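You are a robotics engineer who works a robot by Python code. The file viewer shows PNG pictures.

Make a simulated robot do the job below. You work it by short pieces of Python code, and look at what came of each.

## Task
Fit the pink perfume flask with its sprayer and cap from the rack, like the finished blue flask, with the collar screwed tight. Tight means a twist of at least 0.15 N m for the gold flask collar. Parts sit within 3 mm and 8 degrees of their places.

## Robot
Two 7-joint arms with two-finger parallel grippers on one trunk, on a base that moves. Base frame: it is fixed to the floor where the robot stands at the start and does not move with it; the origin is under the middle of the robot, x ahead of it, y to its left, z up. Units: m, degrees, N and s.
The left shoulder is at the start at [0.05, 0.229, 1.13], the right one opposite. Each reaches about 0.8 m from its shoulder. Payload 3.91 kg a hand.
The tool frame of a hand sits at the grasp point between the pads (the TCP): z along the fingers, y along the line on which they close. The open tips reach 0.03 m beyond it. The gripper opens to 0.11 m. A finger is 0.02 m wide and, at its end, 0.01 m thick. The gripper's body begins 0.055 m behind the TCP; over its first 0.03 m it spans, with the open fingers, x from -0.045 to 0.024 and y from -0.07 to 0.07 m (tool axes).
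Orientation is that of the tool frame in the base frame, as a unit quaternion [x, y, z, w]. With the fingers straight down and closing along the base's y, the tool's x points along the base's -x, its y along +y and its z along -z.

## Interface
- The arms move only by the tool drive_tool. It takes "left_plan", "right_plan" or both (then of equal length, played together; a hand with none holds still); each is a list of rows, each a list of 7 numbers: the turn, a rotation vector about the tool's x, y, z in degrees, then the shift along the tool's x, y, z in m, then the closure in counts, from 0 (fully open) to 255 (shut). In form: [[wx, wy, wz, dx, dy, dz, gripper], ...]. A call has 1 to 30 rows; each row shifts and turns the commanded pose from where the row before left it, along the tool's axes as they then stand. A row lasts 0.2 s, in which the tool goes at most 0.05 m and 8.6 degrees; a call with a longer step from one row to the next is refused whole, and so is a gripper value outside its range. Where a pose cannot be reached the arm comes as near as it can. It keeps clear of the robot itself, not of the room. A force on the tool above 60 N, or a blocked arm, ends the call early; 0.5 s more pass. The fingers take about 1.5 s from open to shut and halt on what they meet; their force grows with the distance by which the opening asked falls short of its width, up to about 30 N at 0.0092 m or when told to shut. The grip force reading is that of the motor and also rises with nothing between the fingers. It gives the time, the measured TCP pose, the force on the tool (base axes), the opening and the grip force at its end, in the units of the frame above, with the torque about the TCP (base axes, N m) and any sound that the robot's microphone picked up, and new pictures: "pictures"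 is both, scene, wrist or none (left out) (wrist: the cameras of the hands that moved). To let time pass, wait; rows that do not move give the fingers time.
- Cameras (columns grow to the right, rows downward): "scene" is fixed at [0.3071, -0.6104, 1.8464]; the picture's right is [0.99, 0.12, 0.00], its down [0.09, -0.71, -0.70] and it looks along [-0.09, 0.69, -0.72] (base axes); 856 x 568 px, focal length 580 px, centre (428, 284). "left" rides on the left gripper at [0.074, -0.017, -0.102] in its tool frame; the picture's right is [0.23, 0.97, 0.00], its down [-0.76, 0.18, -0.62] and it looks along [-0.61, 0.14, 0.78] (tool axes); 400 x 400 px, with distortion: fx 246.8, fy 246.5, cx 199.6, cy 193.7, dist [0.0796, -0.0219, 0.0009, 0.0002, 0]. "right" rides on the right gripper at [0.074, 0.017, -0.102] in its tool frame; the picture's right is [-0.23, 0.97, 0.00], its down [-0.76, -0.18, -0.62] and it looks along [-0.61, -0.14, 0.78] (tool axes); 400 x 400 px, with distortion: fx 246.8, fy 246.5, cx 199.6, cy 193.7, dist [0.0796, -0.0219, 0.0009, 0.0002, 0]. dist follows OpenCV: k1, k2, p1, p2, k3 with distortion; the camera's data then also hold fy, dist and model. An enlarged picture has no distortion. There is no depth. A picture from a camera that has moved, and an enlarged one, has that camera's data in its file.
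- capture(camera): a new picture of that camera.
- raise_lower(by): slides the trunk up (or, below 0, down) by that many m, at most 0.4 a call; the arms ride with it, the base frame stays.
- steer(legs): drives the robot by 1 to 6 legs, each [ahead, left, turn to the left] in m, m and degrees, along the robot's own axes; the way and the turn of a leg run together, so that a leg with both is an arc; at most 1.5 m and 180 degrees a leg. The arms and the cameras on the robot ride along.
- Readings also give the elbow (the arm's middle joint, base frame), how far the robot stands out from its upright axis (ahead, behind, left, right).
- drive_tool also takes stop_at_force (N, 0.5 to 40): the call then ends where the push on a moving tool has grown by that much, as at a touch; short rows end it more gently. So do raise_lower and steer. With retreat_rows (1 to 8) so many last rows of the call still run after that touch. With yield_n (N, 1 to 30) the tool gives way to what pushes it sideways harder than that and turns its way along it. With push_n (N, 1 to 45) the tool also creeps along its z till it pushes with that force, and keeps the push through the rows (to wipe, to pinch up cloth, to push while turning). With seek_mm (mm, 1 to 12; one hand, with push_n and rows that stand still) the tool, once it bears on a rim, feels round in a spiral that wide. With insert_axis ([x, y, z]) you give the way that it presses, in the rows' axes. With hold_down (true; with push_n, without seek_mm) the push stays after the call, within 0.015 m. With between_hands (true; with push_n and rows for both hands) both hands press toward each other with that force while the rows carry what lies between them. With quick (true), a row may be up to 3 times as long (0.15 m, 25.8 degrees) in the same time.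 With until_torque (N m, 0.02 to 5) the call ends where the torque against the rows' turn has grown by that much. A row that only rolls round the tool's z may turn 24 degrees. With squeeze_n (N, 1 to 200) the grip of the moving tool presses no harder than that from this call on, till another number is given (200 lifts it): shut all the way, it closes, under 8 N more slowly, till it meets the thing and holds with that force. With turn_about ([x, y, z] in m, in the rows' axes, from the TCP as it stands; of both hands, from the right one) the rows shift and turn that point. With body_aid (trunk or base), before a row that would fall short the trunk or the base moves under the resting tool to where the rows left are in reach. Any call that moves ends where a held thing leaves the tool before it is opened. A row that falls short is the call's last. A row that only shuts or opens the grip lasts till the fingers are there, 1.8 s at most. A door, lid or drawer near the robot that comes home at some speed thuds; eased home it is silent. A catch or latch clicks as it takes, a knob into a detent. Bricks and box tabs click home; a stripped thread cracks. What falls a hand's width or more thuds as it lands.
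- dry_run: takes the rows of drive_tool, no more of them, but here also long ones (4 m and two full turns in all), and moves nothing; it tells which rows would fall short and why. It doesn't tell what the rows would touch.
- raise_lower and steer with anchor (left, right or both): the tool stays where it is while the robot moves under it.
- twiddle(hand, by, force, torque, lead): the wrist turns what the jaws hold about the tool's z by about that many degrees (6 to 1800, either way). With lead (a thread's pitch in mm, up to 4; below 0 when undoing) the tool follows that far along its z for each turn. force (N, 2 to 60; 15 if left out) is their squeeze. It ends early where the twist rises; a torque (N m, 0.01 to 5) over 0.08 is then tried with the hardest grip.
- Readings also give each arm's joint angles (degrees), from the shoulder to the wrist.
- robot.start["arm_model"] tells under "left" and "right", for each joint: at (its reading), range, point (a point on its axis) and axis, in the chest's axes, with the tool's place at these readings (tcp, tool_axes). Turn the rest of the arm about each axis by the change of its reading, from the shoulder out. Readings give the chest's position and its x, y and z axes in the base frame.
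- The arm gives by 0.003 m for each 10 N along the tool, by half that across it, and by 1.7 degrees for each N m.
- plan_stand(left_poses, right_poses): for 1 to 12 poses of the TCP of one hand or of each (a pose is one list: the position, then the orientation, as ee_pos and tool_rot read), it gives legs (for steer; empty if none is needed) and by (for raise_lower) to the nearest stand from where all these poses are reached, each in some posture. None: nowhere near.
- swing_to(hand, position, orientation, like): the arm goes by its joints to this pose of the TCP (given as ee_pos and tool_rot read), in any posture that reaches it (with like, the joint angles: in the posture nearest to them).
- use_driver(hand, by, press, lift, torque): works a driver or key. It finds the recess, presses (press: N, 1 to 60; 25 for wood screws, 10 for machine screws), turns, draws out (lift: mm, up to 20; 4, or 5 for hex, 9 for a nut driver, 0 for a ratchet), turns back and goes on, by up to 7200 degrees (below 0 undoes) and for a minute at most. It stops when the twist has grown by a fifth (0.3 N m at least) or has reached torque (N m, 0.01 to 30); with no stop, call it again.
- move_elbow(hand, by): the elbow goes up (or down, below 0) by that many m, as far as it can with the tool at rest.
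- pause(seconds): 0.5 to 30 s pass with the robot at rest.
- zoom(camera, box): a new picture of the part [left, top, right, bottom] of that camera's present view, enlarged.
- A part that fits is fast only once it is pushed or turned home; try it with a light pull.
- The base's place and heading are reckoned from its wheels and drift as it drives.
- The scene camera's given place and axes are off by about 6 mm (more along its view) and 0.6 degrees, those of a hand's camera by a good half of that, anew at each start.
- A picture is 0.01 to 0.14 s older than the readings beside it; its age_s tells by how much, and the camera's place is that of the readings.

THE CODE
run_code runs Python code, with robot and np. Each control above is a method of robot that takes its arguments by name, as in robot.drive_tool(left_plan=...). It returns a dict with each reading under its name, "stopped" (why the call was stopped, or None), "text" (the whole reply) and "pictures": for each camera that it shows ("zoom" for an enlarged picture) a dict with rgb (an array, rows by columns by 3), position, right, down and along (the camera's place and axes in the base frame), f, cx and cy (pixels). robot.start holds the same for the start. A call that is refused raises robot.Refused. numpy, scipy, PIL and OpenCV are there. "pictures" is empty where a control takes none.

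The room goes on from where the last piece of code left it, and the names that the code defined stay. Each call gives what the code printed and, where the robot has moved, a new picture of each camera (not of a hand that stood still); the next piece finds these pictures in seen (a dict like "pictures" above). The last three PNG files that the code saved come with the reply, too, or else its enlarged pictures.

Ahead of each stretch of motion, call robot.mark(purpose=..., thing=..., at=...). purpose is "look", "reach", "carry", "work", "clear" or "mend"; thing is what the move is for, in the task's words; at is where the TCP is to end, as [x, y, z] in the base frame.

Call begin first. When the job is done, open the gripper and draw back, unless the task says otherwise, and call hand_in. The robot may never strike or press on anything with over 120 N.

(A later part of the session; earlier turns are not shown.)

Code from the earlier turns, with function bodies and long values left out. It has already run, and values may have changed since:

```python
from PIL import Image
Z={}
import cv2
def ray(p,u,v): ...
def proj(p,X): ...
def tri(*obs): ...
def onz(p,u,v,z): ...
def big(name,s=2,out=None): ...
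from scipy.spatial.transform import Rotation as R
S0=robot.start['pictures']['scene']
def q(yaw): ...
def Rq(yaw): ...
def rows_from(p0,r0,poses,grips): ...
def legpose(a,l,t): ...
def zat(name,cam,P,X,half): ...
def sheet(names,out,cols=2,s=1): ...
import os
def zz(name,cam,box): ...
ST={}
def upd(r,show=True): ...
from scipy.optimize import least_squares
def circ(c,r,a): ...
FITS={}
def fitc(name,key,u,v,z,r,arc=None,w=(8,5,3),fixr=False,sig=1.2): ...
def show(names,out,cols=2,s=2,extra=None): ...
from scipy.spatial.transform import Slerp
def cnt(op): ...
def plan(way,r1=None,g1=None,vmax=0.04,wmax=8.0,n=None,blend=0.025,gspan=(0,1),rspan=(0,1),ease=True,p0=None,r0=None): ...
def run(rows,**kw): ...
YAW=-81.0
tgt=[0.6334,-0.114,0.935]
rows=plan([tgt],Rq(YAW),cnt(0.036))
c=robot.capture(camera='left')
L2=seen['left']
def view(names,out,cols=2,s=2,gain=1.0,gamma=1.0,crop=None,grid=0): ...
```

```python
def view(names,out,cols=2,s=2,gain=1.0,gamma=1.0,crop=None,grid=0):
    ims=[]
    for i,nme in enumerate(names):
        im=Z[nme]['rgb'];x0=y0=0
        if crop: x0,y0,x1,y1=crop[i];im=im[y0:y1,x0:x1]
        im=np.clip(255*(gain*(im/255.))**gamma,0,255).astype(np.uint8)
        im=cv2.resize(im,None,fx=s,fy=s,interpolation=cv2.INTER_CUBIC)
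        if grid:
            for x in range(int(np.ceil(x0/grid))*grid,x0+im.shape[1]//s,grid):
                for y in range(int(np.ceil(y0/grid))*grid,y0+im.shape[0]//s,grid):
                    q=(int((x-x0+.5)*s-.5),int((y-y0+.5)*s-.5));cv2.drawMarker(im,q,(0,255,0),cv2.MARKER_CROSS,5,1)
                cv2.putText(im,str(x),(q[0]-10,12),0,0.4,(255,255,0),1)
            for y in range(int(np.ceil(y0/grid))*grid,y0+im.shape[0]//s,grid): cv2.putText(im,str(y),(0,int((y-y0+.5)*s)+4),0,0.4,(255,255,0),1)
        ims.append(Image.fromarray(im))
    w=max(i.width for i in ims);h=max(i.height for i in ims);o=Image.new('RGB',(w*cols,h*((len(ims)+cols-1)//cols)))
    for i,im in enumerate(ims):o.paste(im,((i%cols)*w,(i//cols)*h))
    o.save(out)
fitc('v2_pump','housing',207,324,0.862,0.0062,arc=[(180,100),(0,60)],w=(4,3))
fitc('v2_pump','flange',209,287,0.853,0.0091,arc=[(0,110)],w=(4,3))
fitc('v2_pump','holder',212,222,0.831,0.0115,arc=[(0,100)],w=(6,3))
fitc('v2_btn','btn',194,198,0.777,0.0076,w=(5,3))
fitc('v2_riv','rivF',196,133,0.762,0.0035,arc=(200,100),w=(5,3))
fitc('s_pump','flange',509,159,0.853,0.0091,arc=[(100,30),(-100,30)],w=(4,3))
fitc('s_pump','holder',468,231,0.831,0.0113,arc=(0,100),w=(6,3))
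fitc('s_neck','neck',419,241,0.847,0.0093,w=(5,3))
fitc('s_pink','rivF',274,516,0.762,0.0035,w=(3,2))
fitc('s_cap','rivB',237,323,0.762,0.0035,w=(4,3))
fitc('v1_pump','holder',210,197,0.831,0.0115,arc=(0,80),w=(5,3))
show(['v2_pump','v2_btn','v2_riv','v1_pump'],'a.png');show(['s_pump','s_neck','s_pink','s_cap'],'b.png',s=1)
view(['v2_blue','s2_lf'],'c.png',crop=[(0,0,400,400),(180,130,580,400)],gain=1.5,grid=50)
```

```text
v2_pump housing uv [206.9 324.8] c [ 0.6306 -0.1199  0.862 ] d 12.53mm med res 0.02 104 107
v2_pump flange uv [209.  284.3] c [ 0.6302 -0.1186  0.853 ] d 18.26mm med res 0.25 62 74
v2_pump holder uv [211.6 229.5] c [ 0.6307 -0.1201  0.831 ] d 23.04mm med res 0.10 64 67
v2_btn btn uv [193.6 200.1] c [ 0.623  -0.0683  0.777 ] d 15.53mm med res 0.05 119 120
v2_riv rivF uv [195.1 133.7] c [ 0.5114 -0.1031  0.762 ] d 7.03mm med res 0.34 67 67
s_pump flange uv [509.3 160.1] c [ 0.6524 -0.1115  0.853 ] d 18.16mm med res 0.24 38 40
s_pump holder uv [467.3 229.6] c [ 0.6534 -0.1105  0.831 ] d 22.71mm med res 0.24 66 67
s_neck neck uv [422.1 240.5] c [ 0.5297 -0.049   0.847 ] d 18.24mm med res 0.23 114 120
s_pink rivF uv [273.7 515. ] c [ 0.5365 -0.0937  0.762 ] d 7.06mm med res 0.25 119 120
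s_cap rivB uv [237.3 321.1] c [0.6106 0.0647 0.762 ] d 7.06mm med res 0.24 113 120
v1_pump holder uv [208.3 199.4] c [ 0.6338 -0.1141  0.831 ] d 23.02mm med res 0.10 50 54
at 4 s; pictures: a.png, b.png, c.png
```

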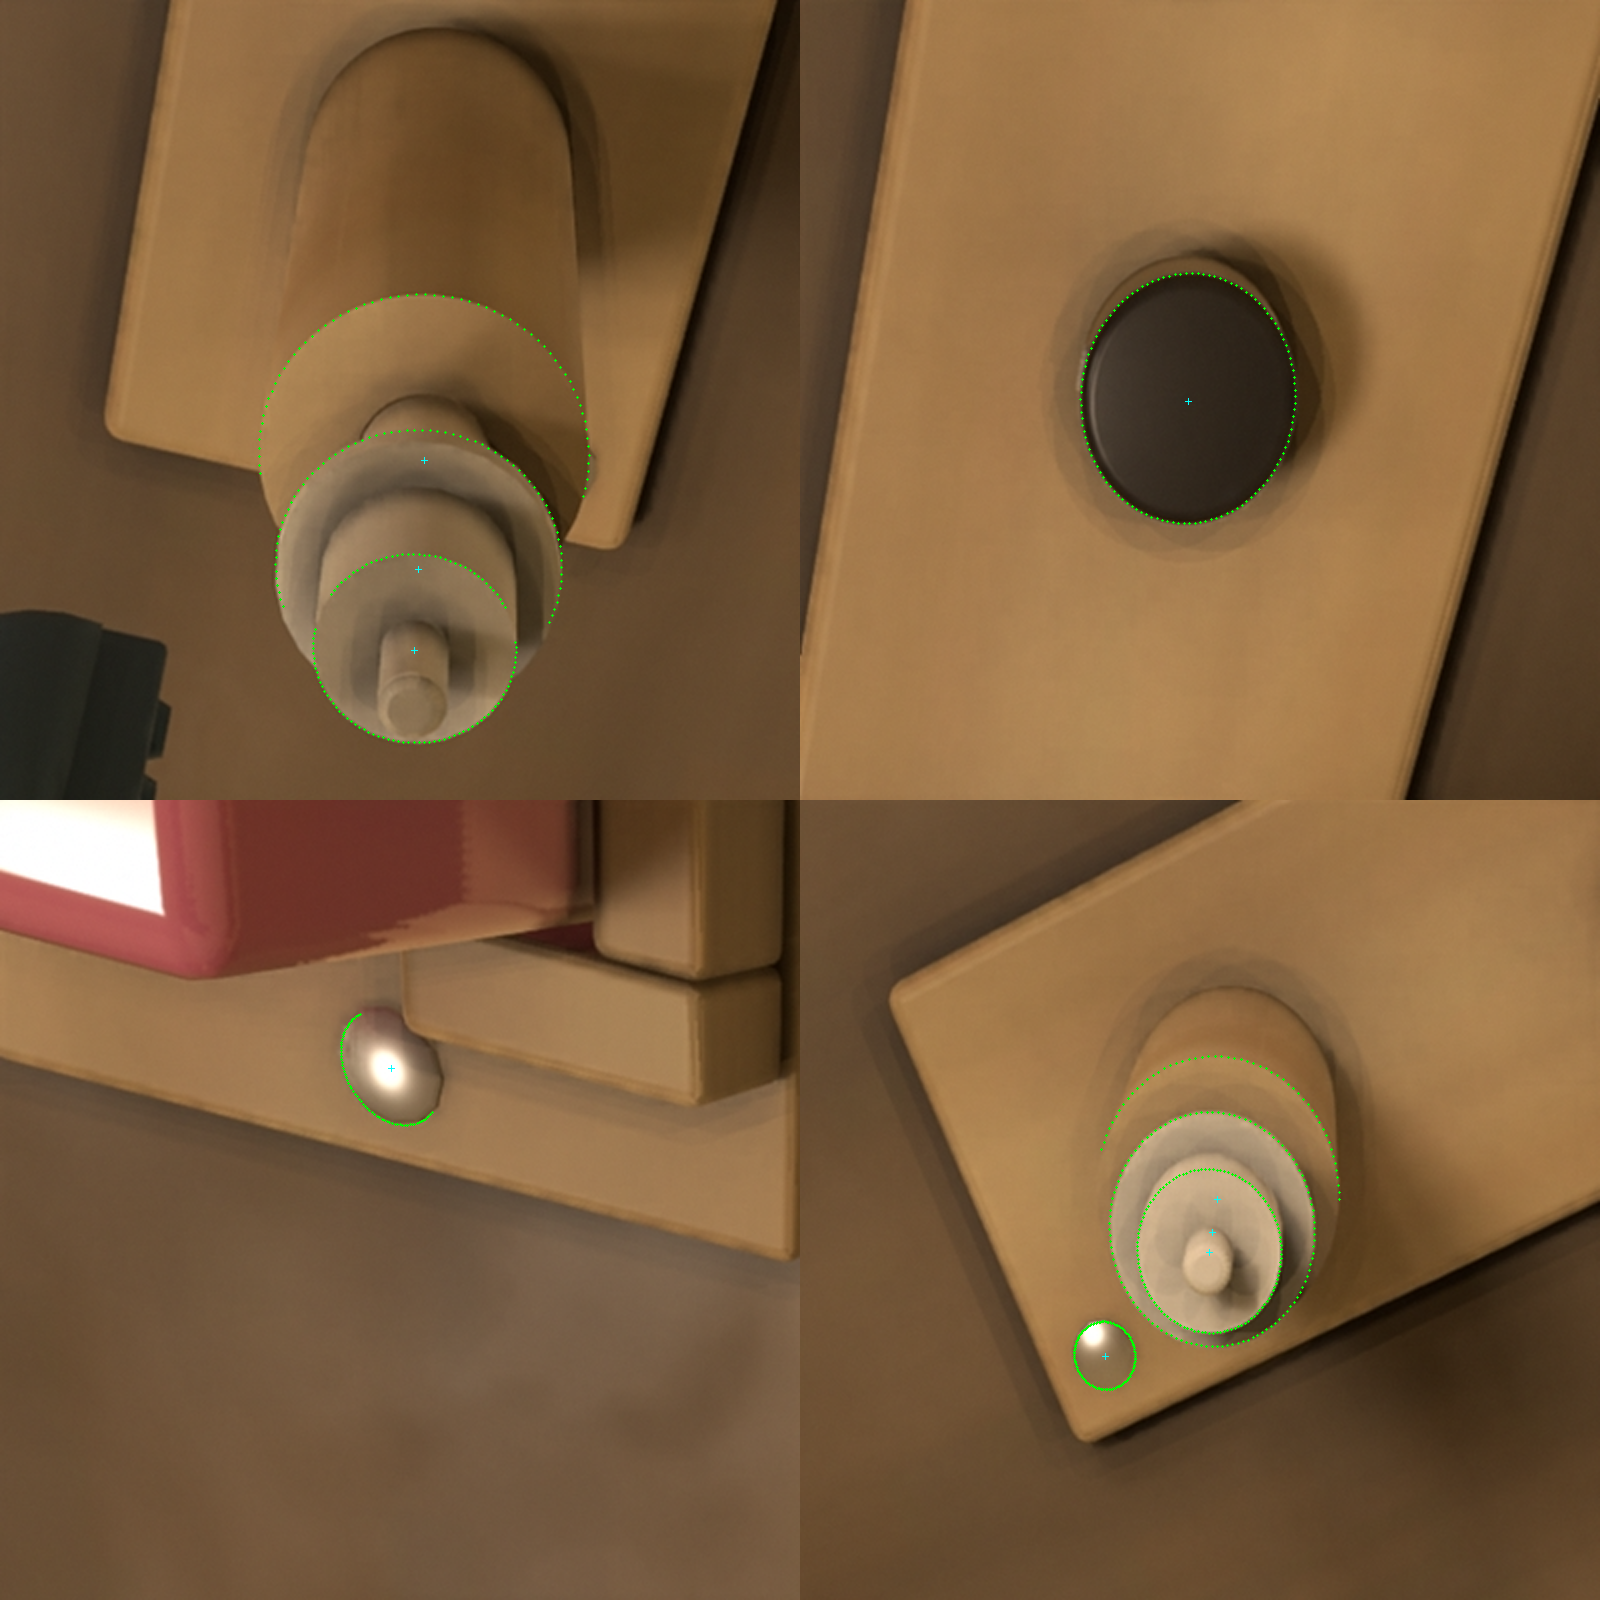

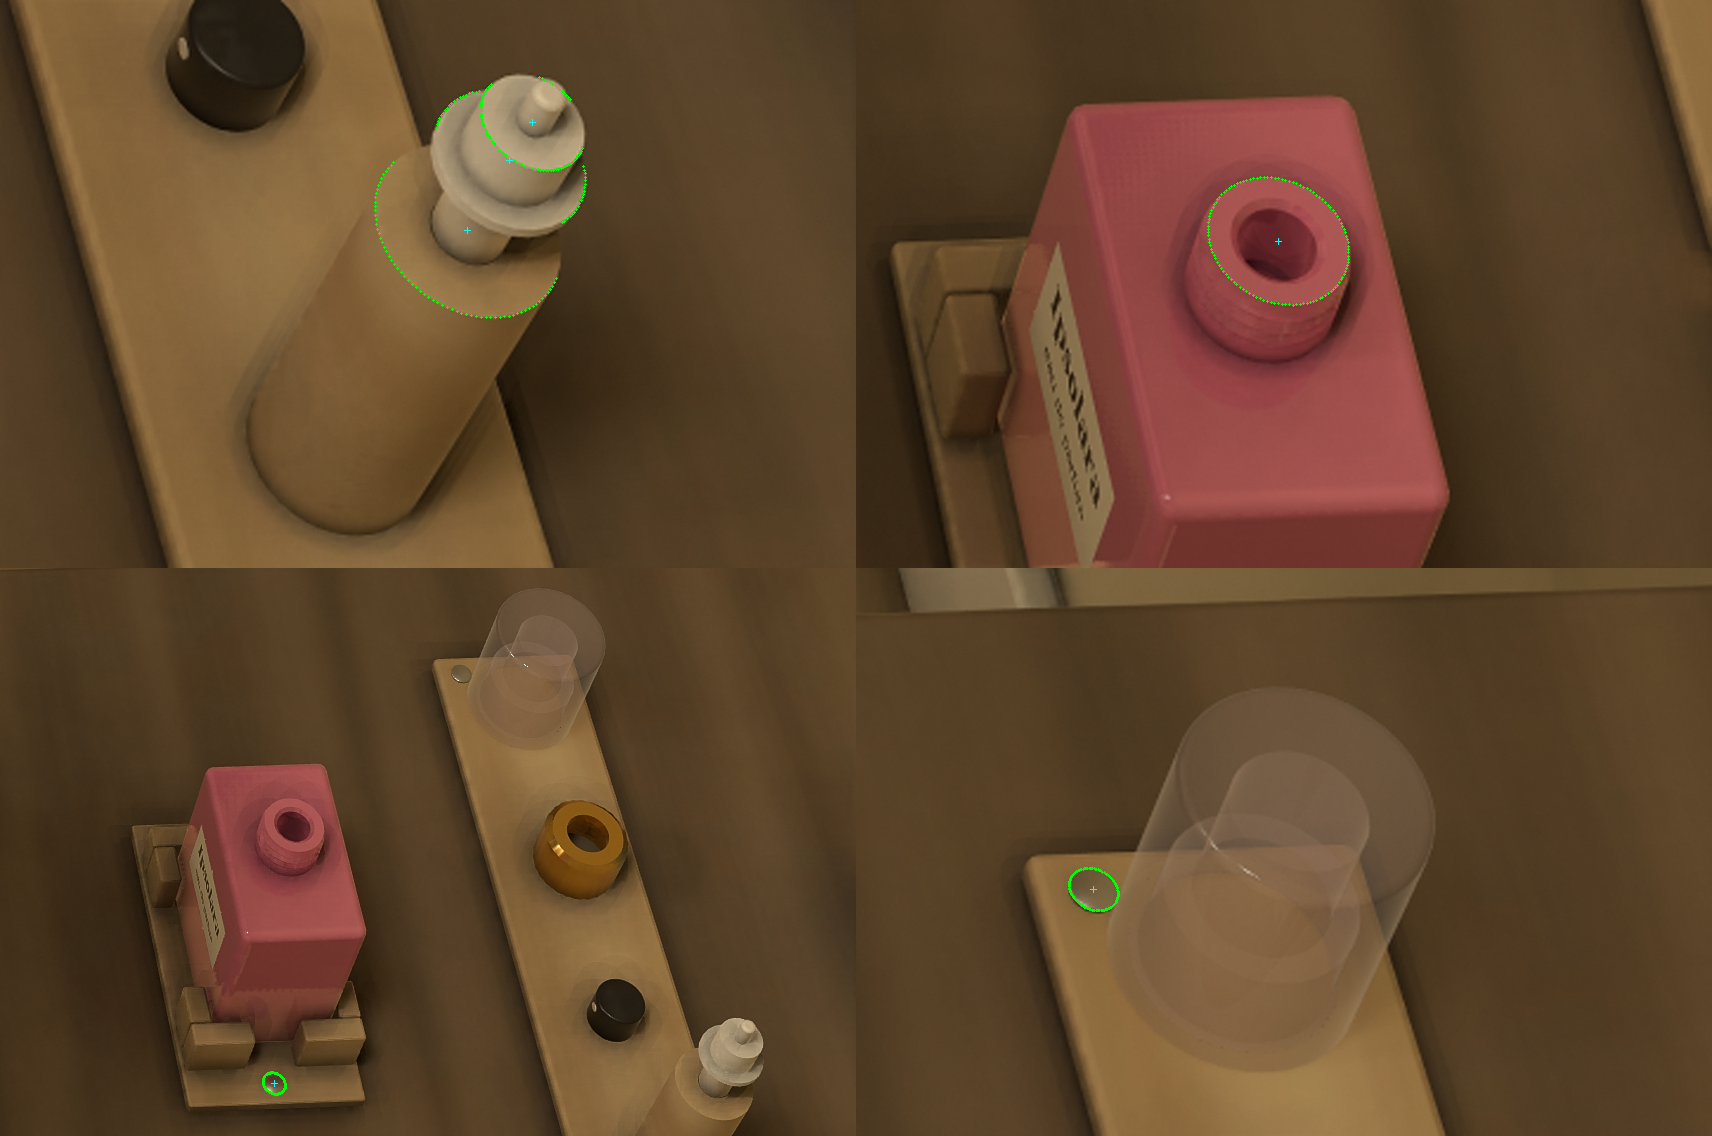

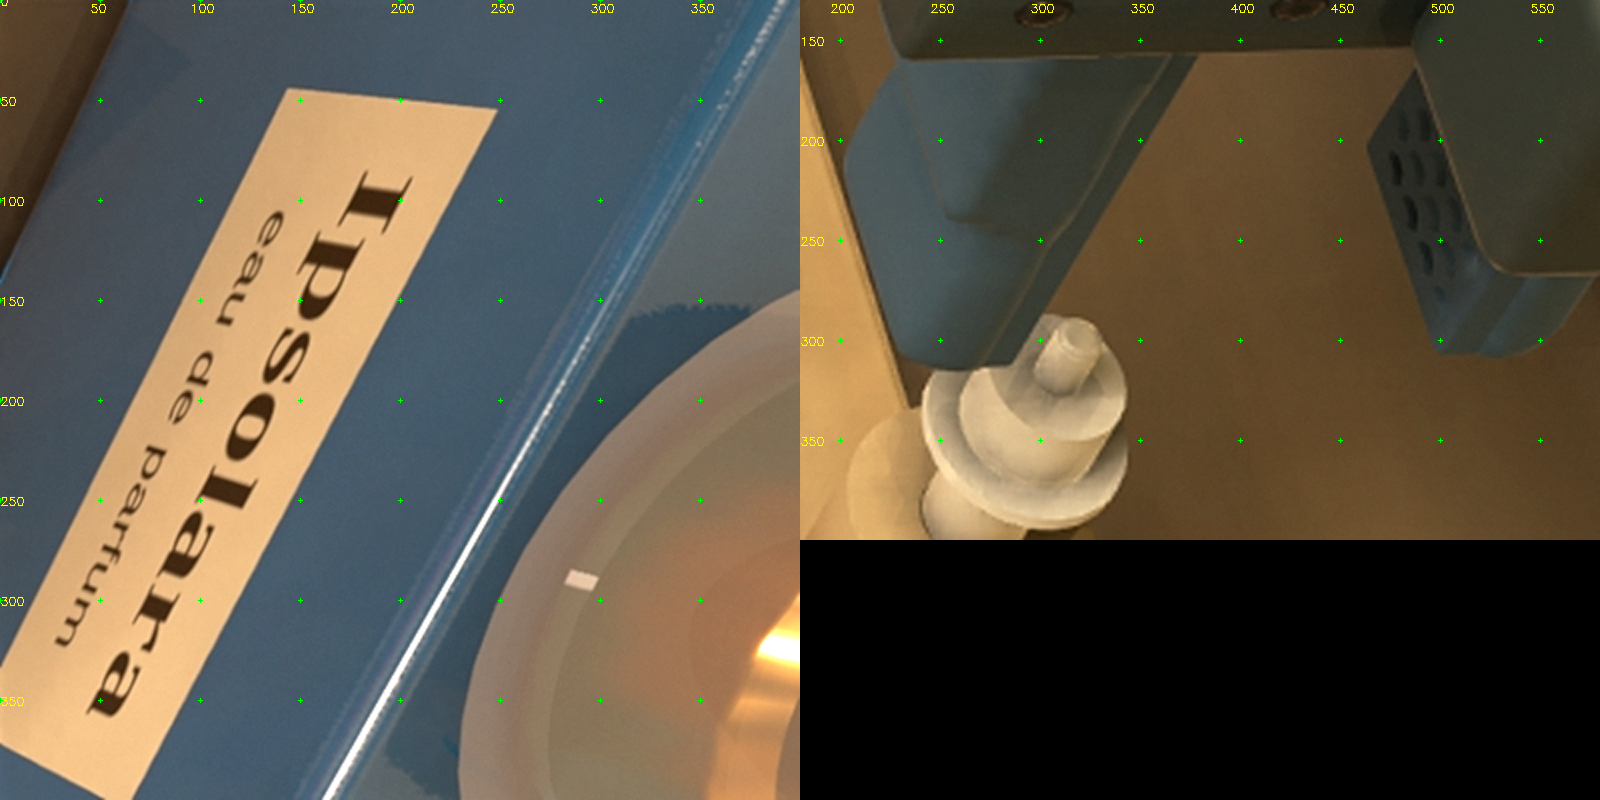

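```python
def camR(P): 
    M=np.array([P['right'],P['down'],P['along']]).T;return R.from_matrix(M)
HE_R0=R.from_matrix(np.array([[0.2277,0.9737,0],[-0.7620,0.1782,-0.6226],[-0.6062,0.1418,0.7826]]).T);HE_t0=np.array([0.0743,-0.0166,-0.1022])
VIEWS={}
def addview(v,P,tool,op):
    rc=camR(P)*HE_R0.inv();pc=P['position']-rc.apply(HE_t0)
    VIEWS[v]=dict(pc=pc,rc=rc,pm=tool[0],rm=tool[1],op=op)
    print(v,'tcp by camera data',pc,'reading',tool[0],'rot diff',np.degrees((rc*tool[1].inv()).as_rotvec()).round(2))
addview('v1',Z['v1_pump'],Z['v1_pump']['tool'],0.11);addview('v2',Z['v2_pump'],Z['v2_pump']['tool'],0.0362)
OBS=[] # (image, key, uv, sigma px, angular radius or None)
def ob(name,key,uv=None,sig=0.5,fit=None,rad=True):
    F=FITS.get((name,fit or key)) if uv is None else None
    OBS.append((name,key,np.array(F['uv'] if F else uv,float),sig,F['ang'] if (F and rad) else None))
def sub(name,u,v,w=4):
    g=cv2.cvtColor(Z[name]['rgb'],cv2.COLOR_RGB2GRAY);c=np.array([[[u,v]]],np.float32)
    cv2.cornerSubPix(g,c,(w,w),(-1,-1),(3,40,0.01));return c[0,0]
for n in('v1_pump','v2_pump','s_pump'): ob(n,'housing');ob(n,'holder',sig=0.8)
for n in('v1_btn','v2_btn','s_btn'): ob(n,'btn',sig=1.0,rad=False)
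for n in('v1_pump','s_rack'): ob(n,'rivA',sig=1.2,rad=False)
for n in('v2_riv','s_pink'): ob(n,'rivF',sig=1.5,rad=False)
for n,d in {'v1_blue':dict(bI=(227,43),tI=(256.5,75),ta=(92,141.5),ba=(71.5,106)),'s_blue':dict(tI=(277,249),ta=(326,375),ba=(297,418),bI=(249,291)),'v2_blue':dict(bI=(143.5,44),tI=(248.5,54.5))}.items():
    for k,uv in d.items(): ob(n,'lab'+k,sub(n,*uv),sig=0.7)
# finger corners: key F<x sign><y sign>
ob('v1_f1','F+-',(242.5,126),1.5);ob('v1_f1','F--',(238.5,303),2.5);ob('v1_f2','F++',(161,96),1.5);ob('v1_f2','F-+',(85,238),2.5)
ob('v2_fl','F+-',(192,116),1.5);ob('v2_fr','F++',(220,92),1.5);ob('v2_fr','F-+',(159,261),2.5)
ob('s2_lf','F++',(463,203),1.5);ob('s2_lf','F-+',(498,306),1.5);ob('s2_lf','F--',(285,312),1.5)
PTS=dict(housing=[0.632,-0.117,0.862],holder=[0.632,-0.117,0.831],btn=[0.625,-0.065,0.777],rivA=[0.655,-0.137,0.762],rivF=[0.512,-0.1,0.762],labbI=[0.73,-0.02,0.79],labtI=[0.73,-0.02,0.81],labta=[0.735,-0.06,0.81],labba=[0.735,-0.06,0.79])
RAD=dict(housing=0.0062,holder=0.0115)
CON=[] # extra constraints: functions of the points
CON.append(lambda X:[(X['rivA'][2]-X['rivF'][2])/0.0003,(X['labtI'][2]-X['labta'][2])/0.0001,(X['labbI'][2]-X['labba'][2])/0.0001,*((X['labtI']-X['labbI'])[:2]/0.0001),*((X['housing']-X['holder'])[:2]/0.0005)])
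def vid(name): 
    h=name.split('_')[0];return ('scene','v'+h[1:] if len(h)>1 else None) if h[0]=='s' else ('left',h)
CAL={}
def BA(verbose=True):
    vs=list(VIEWS);ks=list(PTS);rk=list(RAD)
    def unpack(x):
        c={}
        c['sR']=R.from_rotvec(x[0:3])*camR(S0);c['st']=S0['position']+x[3:6]
        c['hR']=R.from_rotvec(x[6:9])*HE_R0;c['ht']=HE_t0+x[9:12];c['a'],c['b']=x[12:14];i=14;c['T']={}
        for v in vs:
            c['T'][v]=(VIEWS[v]['pm']+x[i+3:i+6],R.from_rotvec(x[i:i+3])*VIEWS[v]['rm']);i+=6
        c['X']={k:x[i+3*j:i+3*j+3] for j,k in enumerate(ks)};i+=3*len(ks)
        c['r']=dict(zip(rk,x[i:]));return c
    def res(x,det=False):
        c=unpack(x);o=[*(x[0:3]/np.radians(1)),*(x[3:6]/0.012),*(x[6:9]/np.radians(0.35)),*(x[9:12]/0.0035),(c['a']-0.009)/0.002,(c['b']-0.0004)/0.0005];D=[]
        cams={'scene':(c['st'],c['sR'].as_matrix())};TM={}
        for v in vs:
            p,r=c['T'][v];V=VIEWS[v];TM[v]=r.as_matrix()
            o+=[*((p-V['pm'])/0.0008),*((p-V['pc'])/0.0008),*((r*V['rm'].inv()).as_rotvec()/np.radians(0.15)),*((r*V['rc'].inv()).as_rotvec()/np.radians(0.15))]
            cams[v]=(p+r.apply(c['ht']),(r*c['hR']).as_matrix())
        for name,key,uv,sig,ang in OBS:
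            cam,v=vid(name);P=Z[name];t,M=cams['scene' if cam=='scene' else v]
            if key[0]=='F':
                sx=1 if key[1]=='+' else -1;sy=1 if key[2]=='+' else -1
                X=c['T'][v][0]+TM[v]@np.array([sx*c['a'],sy*(VIEWS[v]['op']/2+c['b']),0.03])
            elif key[0]=='@': X=c['T'][v][0]+TM[v]@c['X'][key]
            else: X=c['X'][key]
            d=(X-t)@M;e=np.array([d[0]/d[2]*P['f']+P['cx'],d[1]/d[2]*P['f']+P['cy']])-uv;o+=list(e/sig);er=None
            if ang is not None and key in c['r']:
                er=(c['r'][key]/np.linalg.norm(d)-ang)*P['f'];o.append(er/(sig*0.7))
            D.append((name,key,e.round(1),None if er is None else round(er,2)))
        for f in CON:o+=list(f(c['X']))
        return D if det else np.array(o)
    x0=np.r_[np.zeros(12),0.009,0.0004,np.zeros(6*len(vs)),np.concatenate([PTS[k] for k in ks]),[RAD[k] for k in rk]]
    o=least_squares(res,x0,x_scale=1e-3,loss='soft_l1',f_scale=2);c=unpack(o.x);CAL.update(c)
    sd=np.sqrt(np.diag(np.linalg.inv(o.jac.T@o.jac)))
    for k in ks:PTS[k]=c['X'][k].copy()
    print('cost',round(o.cost,1),'n',len(o.fun),len(x0))
    print('scene rot',np.degrees(o.x[:3]),'t',o.x[3:6]);print('hand rot',np.degrees(o.x[6:9]),np.degrees(sd[6:9]),'t',o.x[9:12],sd[9:12],'a,b',o.x[12:14])
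    for v in vs:
        p,r=c['T'][v];print(v,p,(r*R.from_quat([0,1,0,0]).inv()).as_euler('xyz',degrees=True).round(2))
    i=14+6*len(vs)
    for j,k in enumerate(ks):print(k,c['X'][k],'sd mm',(1000*sd[i+3*j:i+3*j+3]).round(2), 'd %.2f'%(2000*c['r'][k]) if k in c['r'] else '')
    for d in res(o.x,True):
        if verbose or np.abs(d[2]).max()>2:print(*d)
BA()
for f in('a.png','b.png','c.png'):os.remove(f)
```

```text
v1 tcp by camera data [ 0.6643 -0.1137  1.0588] reading [ 0.6654 -0.1139  1.0591] rot diff [ 0.02 -0.02 -0.05]
v2 tcp by camera data [ 0.6319 -0.1136  0.9319] reading [ 0.6311 -0.114   0.9343] rot diff [ 0.09  0.14 -0.04]
cost 12.1 n 117 55
scene rot [0.0987 0.6394 0.1828] t [-0.0037  0.008  -0.0087]
hand rot [ 0.2795  0.3567 -0.4431] [0.1593 0.159  0.1136] t [ 0.002  -0.0018 -0.0073] [0.0005 0.0005 0.0005] a,b [0.0097 0.0007]
v1 [ 0.6643 -0.1136  1.0586] [  0.14   0.08 -27.6 ]
v2 [ 0.632  -0.114   0.9337] [ -0.14   0.11 -81.39]
housing [ 0.6271 -0.114   0.8784] sd mm [0.51 0.48 0.74] d 12.02
holder [ 0.6272 -0.1141  0.8488] sd mm [0.55 0.53 0.89] d 22.07
btn [ 0.6192 -0.0646  0.7966] sd mm [0.62 0.61 1.31] 
rivA [ 0.6469 -0.1343  0.7842] sd mm [0.73 0.71 1.4 ] 
rivF [ 0.5129 -0.0985  0.7841] sd mm [0.91 0.69 1.4 ] 
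labbI [ 0.712  -0.0063  0.8086] sd mm [0.79 0.74 1.55] 
labtI [ 0.712  -0.0063  0.8328] sd mm [0.79 0.72 1.38] 
labta [ 0.7178 -0.0419  0.8328] sd mm [0.78 0.65 1.38] 
labba [ 0.7178 -0.0419  0.8086] sd mm [0.81 0.68 1.55] 
v1_pump housing [-0.1  0. ] -0.06
v1_pump holder [ 0.2 -0.4] -0.46
v2_pump housing [-0.  -0.1] 0.22
v2_pump holder [0.2 0.2] 0.22
s_pump housing [ 0. -0.] -0.2
s_pump holder [0.1 0.1] 0.06
v1_btn btn [0.2 0.1] None
v2_btn btn [0.  0.2] None
s_btn btn [-0.2 -0. ] None
v1_pump rivA [0.5 0. ] None
s_rack rivA [-0.2  0.4] None
v2_riv rivF [-0.4  0. ] None
s_pink rivF [ 0.9 -0.2] None
v1_blue labbI [ 0.  -0.2] None
v1_blue labtI [-0.2 -0.1] None
v1_blue labta [0.1 0.2] None
v1_blue labba [-0.1  0. ] None
s_blue labtI [0.1 0.1] None
s_blue labta [-0.2  0.1] None
s_blue labba [-0.  -0.1] None
s_blue labbI [ 0.2 -0.1] None
v2_blue labbI [-0.1  0.1] None
v2_blue labtI [ 0.1 -0.2] None
v1_f1 F+- [0.1 0.4] None
v1_f1 F-- [ 0.1 -0.1] None
v1_f2 F++ [-0.5 -0.3] None
v1_f2 F-+ [-0.6  1. ] None
v2_fl F+- [-0.5  0.4] None
v2_fr F++ [ 0.6 -0.1] None
v2_fr F-+ [ 0.8 -1.4] None
s2_lf F++ [-0.5 -0.9] None
s2_lf F-+ [-0.2  0.3] None
s2_lf F-- [0.4 0.1] None
at 4 s; pictures: none, as the robot has not moved
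```

```python
def cal(name,pose=None):
    P=dict(Z[name]);cam,v=vid(name)
    if cam=='scene': t,M=CAL['st'],CAL['sR'].as_matrix()
    else:
        p,r=pose or CAL['T'][v];t=p+r.apply(CAL['ht']);M=(r*CAL['hR']).as_matrix()
    P['position']=t;P['right'],P['down'],P['along']=M.T;return P
def zon(P,uv,xy):
    """height at which the ray passes the vertical line through xy, and its miss"""
    o,d=ray(P,*uv);t=(np.array(xy[:2])-o[:2])@d[:2]/(d[:2]@d[:2]);X=o+t*d;return round(X[2],4),round(float(np.linalg.norm(X[:2]-xy[:2])),4)
# start views as free cameras
fitc('r1','neck',231,168,0.847,0.0093,w=(4,3));fitc('r1','collarhole',313,283.5,0.78,0.0068,w=(4,3));fitc('r1','btn',136,311,0.775,0.0076,arc=(180,90),w=(3,2))
fitc('r2','rivA',121,211.5,0.762,0.0035,w=(3,2));fitc('r2','holder',214,299,0.831,0.0113,arc=[(0,110)],w=(3,2));fitc('r0','rivF',112,111,0.762,0.0035,w=(2,2))
fitc('l2','collarhole',115,210,0.78,0.0068,w=(4,3));fitc('l2','rivB',338,151,0.762,0.0035,w=(3,2));fitc('l2','captop',262,238,0.80,0.0165,arc=(180,100),w=(8,4,3))
fitc('s_cap','captop',450,229,0.80,0.017,arc=(180,100),w=(8,4,3));fitc('s_cap','capbot',381,387,0.762,0.017,arc=(0,80),w=(8,4,3))
fitc('s_collar','collarbot',416,318,0.762,0.0145,arc=(0,85),w=(8,4,3));fitc('s_btn','btnbot',336,218,0.762,0.0076,arc=(0,85),w=(6,4,3))
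fitc('s_neck','hole',421,242,0.847,0.005,w=(4,3))
def pnp(obs):
    P0=Z[obs[0][0]]
    def mk(x,name):
        P=dict(Z[name]);M=(R.from_rotvec(x[:3])*camR(P0)).as_matrix();P['position']=P0['position']+x[3:];P['right'],P['down'],P['along']=M.T;return P
    o=least_squares(lambda x:np.r_[np.concatenate([proj(mk(x,n),PTS[k])-FITS[n,k]['uv'] for n,k in obs]),x[:3]/0.02,x[3:]/0.03],np.zeros(6),x_scale=1e-3)
    print(o.fun.round(1),np.degrees(o.x[:3]),o.x[3:]);return lambda name:mk(o.x,name)
rc=pnp([('r1','btn'),('r2','rivA'),('r2','holder'),('r0','rivF')])
for k,s in(('neck','s_neck'),('collarhole','s_collar')):
    X,e=tri((rc('r1'),*FITS['r1',k]['uv']),(cal(s),*FITS[s,k]['uv']));print(k,X,e,'d',2000*FITS[s,k]['ang']*np.linalg.norm(X-CAL['st']))
for s,b,t in(('s_cap','capbot','captop'),('s_collar','collarbot','collarhole'),('s_btn','btnbot','btn')):
    X=onz(cal(s),*FITS[s,b]['uv'],0.7835);print(b,X,'d',2000*FITS[s,b]['ang']*np.linalg.norm(X-CAL['st']),'top',zon(cal(s),FITS[s,t]['uv'],X))
H=PTS['housing']
print('hole d',2000*FITS['s_neck','hole']['ang']*1.145)
print('flange',zon(cal('s_pump'),FITS['s_pump','flange']['uv'],H),zon(cal('v2_pump'),FITS['v2_pump','flange']['uv'],H),'stem',zon(cal('s_pump'),(549,96),H),zon(cal('v2_pump'),(205,355),H))
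ex={}
for n in('v2_pump','s_pump'):
    a=np.radians(np.arange(0,360,6.))
    ex[n]=np.concatenate([proj(cal(n),circ([H[0],H[1],z],r,a)) for z,r in((0.8695,0.006),(0.8695,0.0088),(0.8855,0.002),(0.8488,0.0045),(0.7835,0.011))])
F_=FITS;FITS={};show(['v2_pump','s_pump'],'a.png',extra=ex);FITS=F_
show(['r1','r2','l2','s_cap','s_collar','s_neck'],'b.png',s=1,cols=3)
```

```text
r1 neck uv [232.1 167.5] c [ 0.534  -0.0431  0.847 ] d 19.17mm med res 0.06 113 120
r1 collarhole uv [312.9 283.5] c [0.6469 0.0059 0.78  ] d 14.02mm med res 0.02 120 120
r1 btn uv [136.3 310.4] c [ 0.6505 -0.0518  0.775 ] d 15.53mm med res 0.02 60 60
r2 rivA uv [120.8 211.3] c [ 0.6795 -0.1261  0.762 ] d 7.85mm med res 0.26 120 120
r2 holder uv [213.1 299.1] c [ 0.6576 -0.1052  0.831 ] d 23.58mm med res 0.06 74 74
r0 rivF uv [111.  111.9] c [ 0.5358 -0.0884  0.762 ] d 7.67mm med res 0.16 120 120
l2 collarhole uv [114.3 209.7] c [ 0.6236 -0.0165  0.78  ] d 13.60mm med res 0.03 120 120
l2 rivB uv [337.7 152.4] c [0.5926 0.0532 0.762 ] d 7.14mm med res 0.34 104 120
l2 captop uv [261.6 239.8] c [0.6145 0.0407 0.8   ] d 37.23mm med res 0.04 56 67
s_cap captop uv [449.1 228.8] c [0.6317 0.06   0.8   ] d 36.46mm med res 0.26 67 67
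s_cap capbot uv [377.8 392.8] c [0.6299 0.0551 0.762 ] d 30.12mm med res 0.36 53 54
s_collar collarbot uv [409.  329.3] c [ 0.6419 -0.0036  0.762 ] d 26.99mm med res 0.50 41 57
s_btn btnbot uv [336.7 219.1] c [ 0.6468 -0.0585  0.762 ] d 15.54mm med res 0.04 55 57
s_neck hole uv [420.6 244.5] c [ 0.5294 -0.0496  0.847 ] d 10.33mm med res 0.24 120 120
[-0.2 -0.3  0.1  0.1 -0.1  0.2  0.2  0.1 -0.4  0.5 -0.1 -0.  -0.1 -0. ] [-0.5108  0.5525 -0.0715] [-0.0008 -0.0019 -0.0013]
neck [ 0.5059 -0.0576  0.8709] [0.0001, 0.0001] d 17.61968037282812
collarhole [ 0.6137 -0.0115  0.8034] [0.0, 0.0] d 13.207385688436343
capbot [0.6028 0.046  0.7835] d 29.22139597299293 top (np.float64(0.8275), 0.0001)
collarbot [ 0.6145 -0.011   0.7835] d 26.175499019797567 top (np.float64(0.8022), 0.0005)
btnbot [ 0.6194 -0.0643  0.7835] d 15.06483661879678 top (np.float64(0.796), 0.0)
hole d 10.134072959581372
flange (np.float64(0.8679), 0.0) (np.float64(0.8667), 0.0) stem (np.float64(0.8854), 0.0001) (np.float64(0.8863), 0.0)
at 4 s; pictures: none, as the robot has not moved
```

View /workdir/runs/start0/a.png

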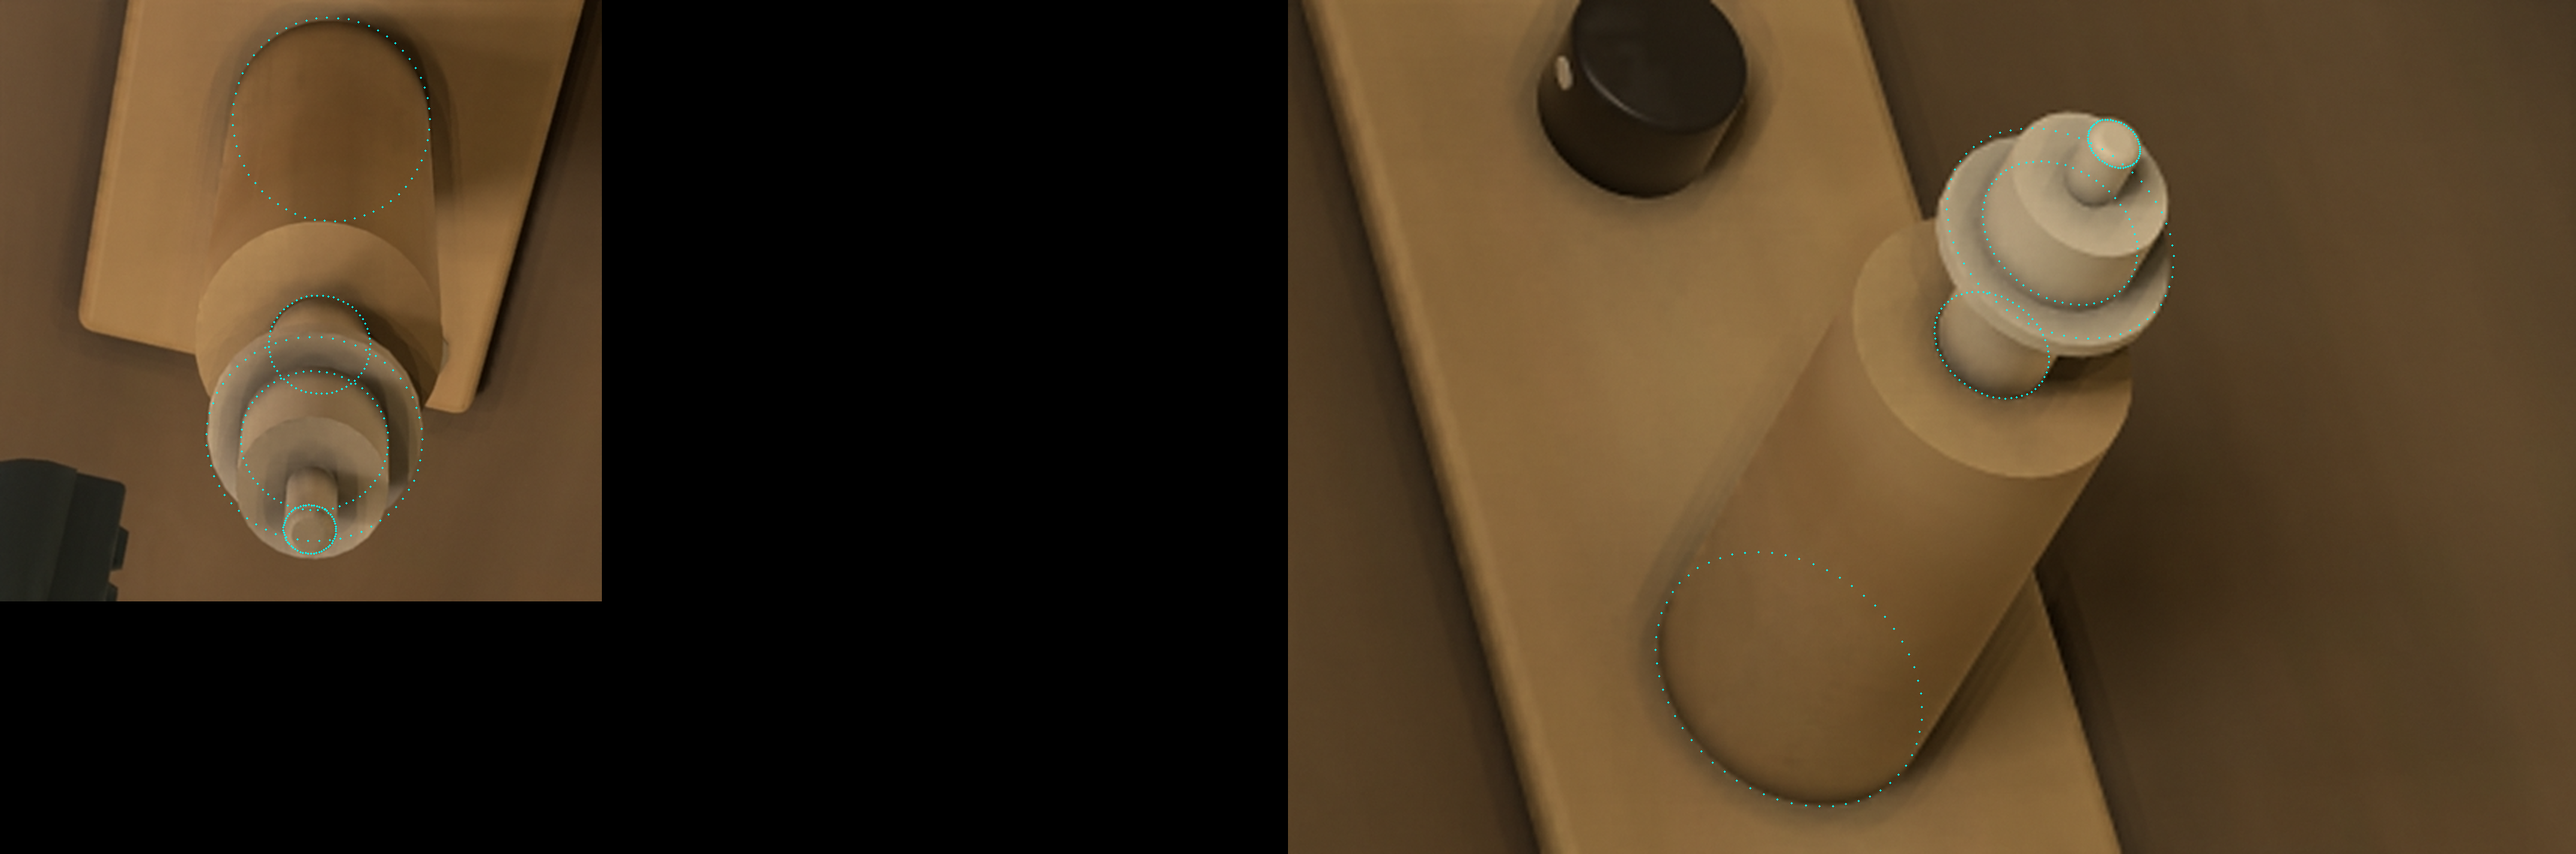

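View /workdir/runs/start0/b.png

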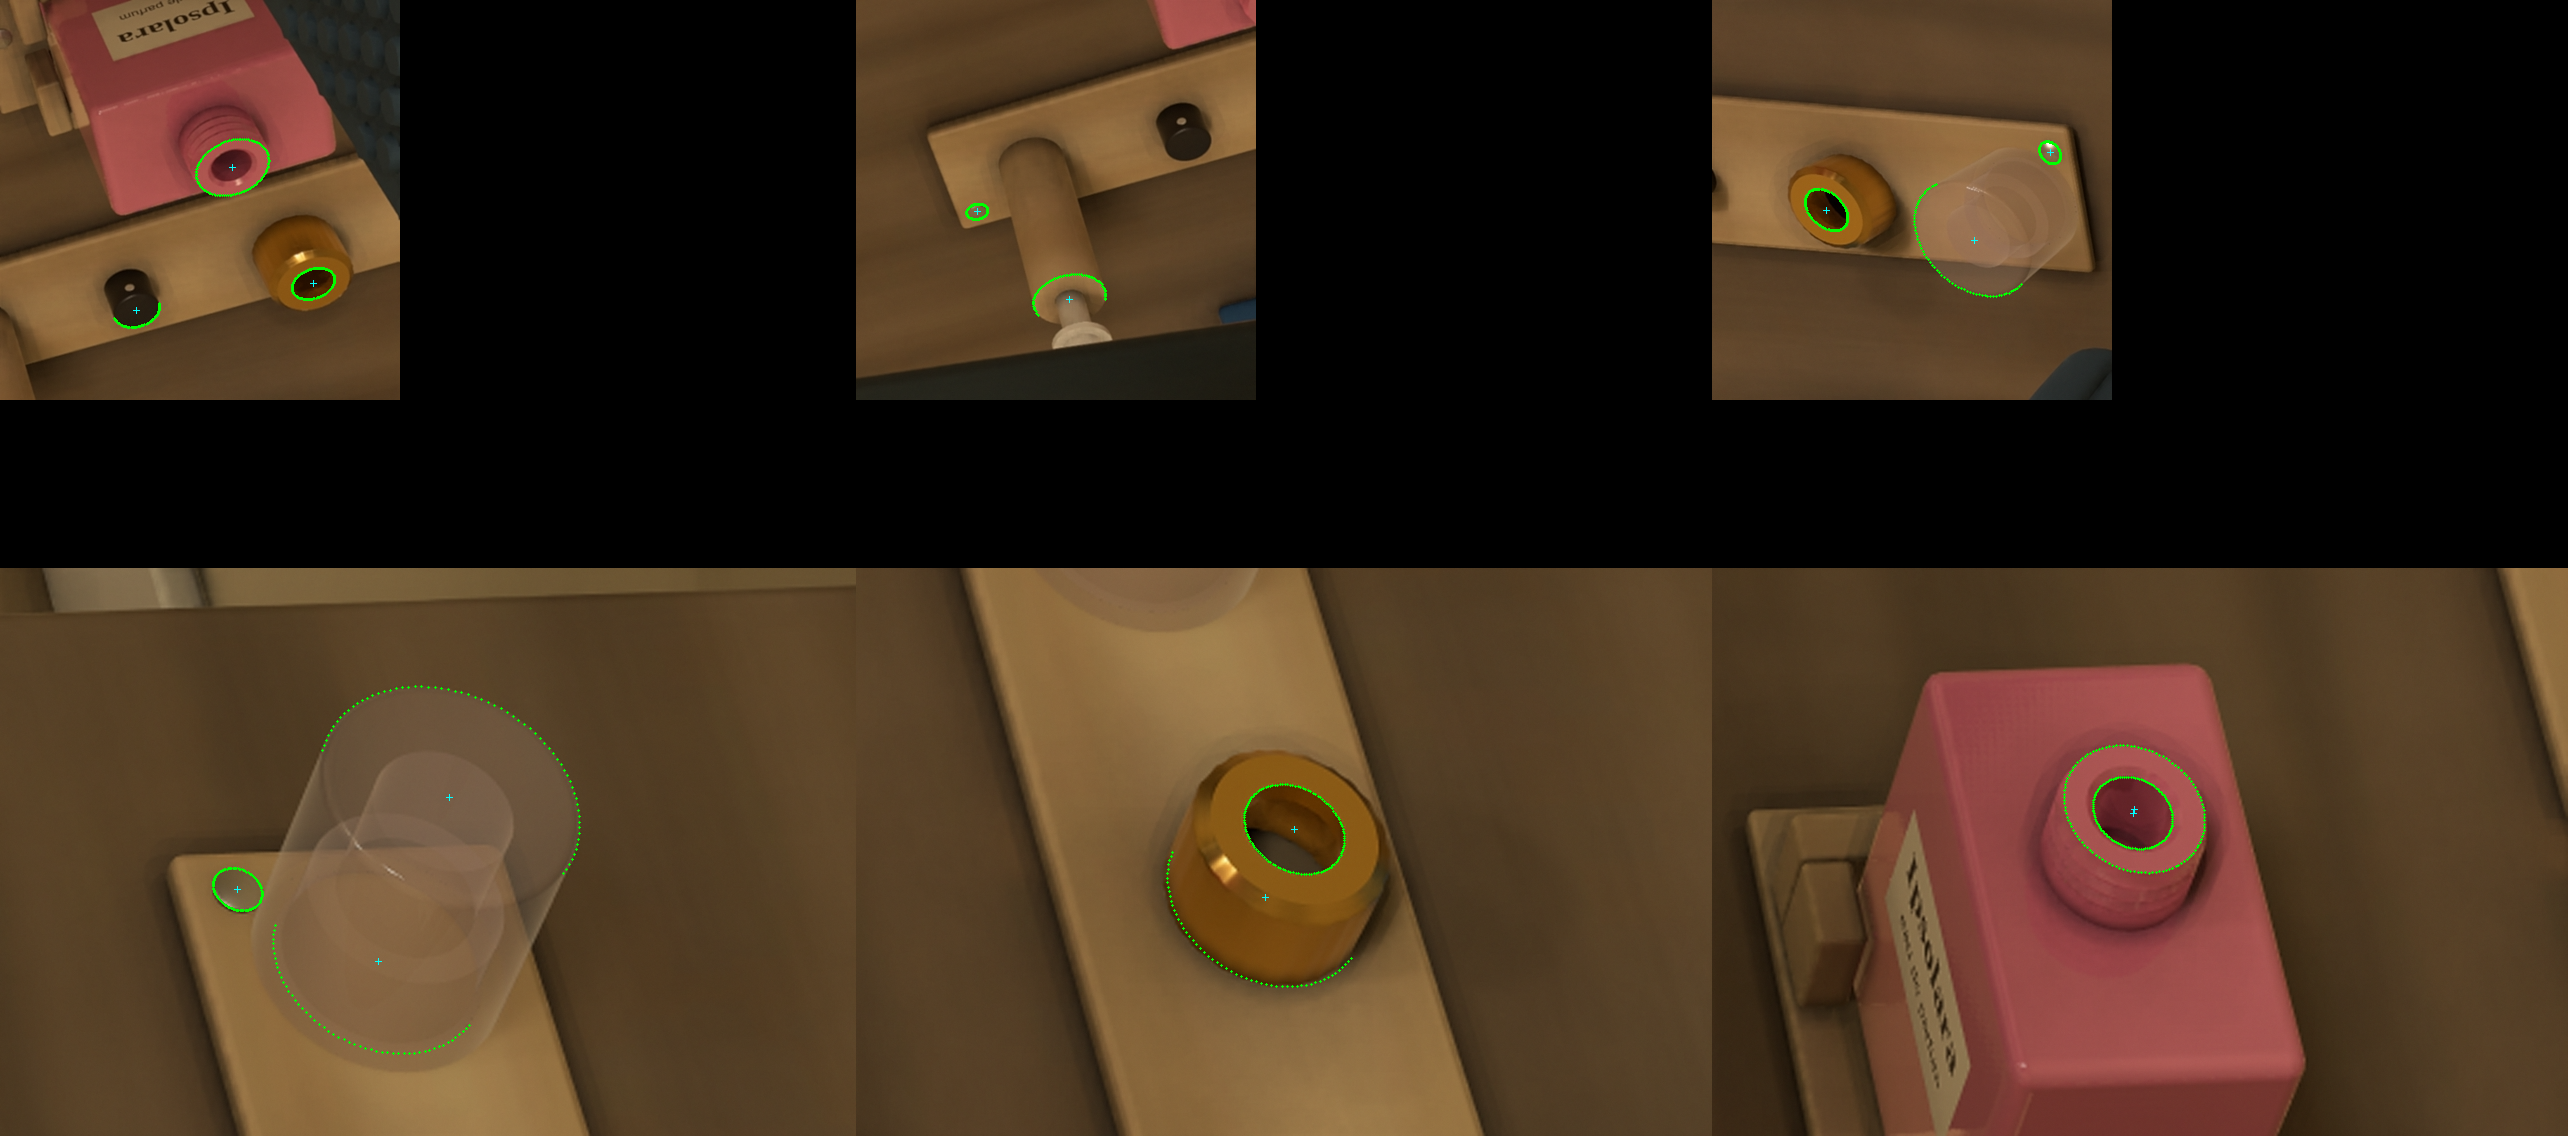

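```python
PTS['neck']=np.array([0.5059,-0.0576,0.8709]);PTS['collarhole']=np.array([0.6137,-0.0115,0.8034]);RAD['neck']=0.0088;RAD['collarhole']=0.0066
ob('s_neck','neck',sig=0.7);ob('s_collar','collarhole')
def setpose(v): ST['p'],ST['r']=CAL['T'][v][0].copy(),CAL['T'][v][1]
setpose('v2');YAW=-81.2
tgt=[0.6271,-0.1140,0.8995]
rows=plan([[0.6271,-0.114,0.917],tgt],Rq(YAW),cnt(0.028),n=5,blend=0.01)
robot.mark(purpose='reach',thing='sprayer pump in the rack',at=tgt)
r=run(rows,stop_at_force=6)
def look(v):
    """new hand picture, registered as view v"""
    P=robot.capture(camera='left')['pictures']['left'];P['tool']=(np.array(ST['last']['left_ee_pos']),R.from_quat(ST['last']['left_tool_rot']));Z[v+'_all']=P
    addview(v,P,P['tool'],ST['last']['left_opening']);V=VIEWS[v];CAL['T'][v]=((V['pm']+V['pc'])/2,R.concatenate([V['rm'],V['rc']]).mean())
def zl(name,X,half=33):
    v=name.split('_')[0];return zat(name,'left',cal(v+'_all'),X,half)
Z['s_all']=S0
def zsn(name,X,half=20): return zat(name,'scene',cal('s_all'),X,half)
look('v3');zl('v3_pump',PTS['housing']-[0,0,0.008],45);zl('v3_btn',PTS['btn']);zsn('s3_pump',PTS['housing'],30)
view(['v3_pump','v3_btn'],'a.png',gain=1.3,grid=50);view(['s3_pump'],'b.png',1,s=1,gain=1.3)
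```

```text
t 5.6 stopped None p [ 0.6281 -0.1126  0.8996] rpy [ -0.22   0.26 -81.08] F [-0.4, -0.2, 0.3] T [0.02, 0.01, -0.01] open 0.0282 gf 0.0 j [78.5, 38.3, -79.9, 88.3, 81.0, -92.8, -4.4]
left joints allow a turn about the tool's z of: [160.0, -180.0]
v3 tcp by camera data [ 0.6268 -0.1137  0.8985] reading [ 0.6281 -0.1126  0.8996] rot diff [-0.08 -0.17 -0.02]
at 6 s; pictures: scene, left, a.png, b.png
```

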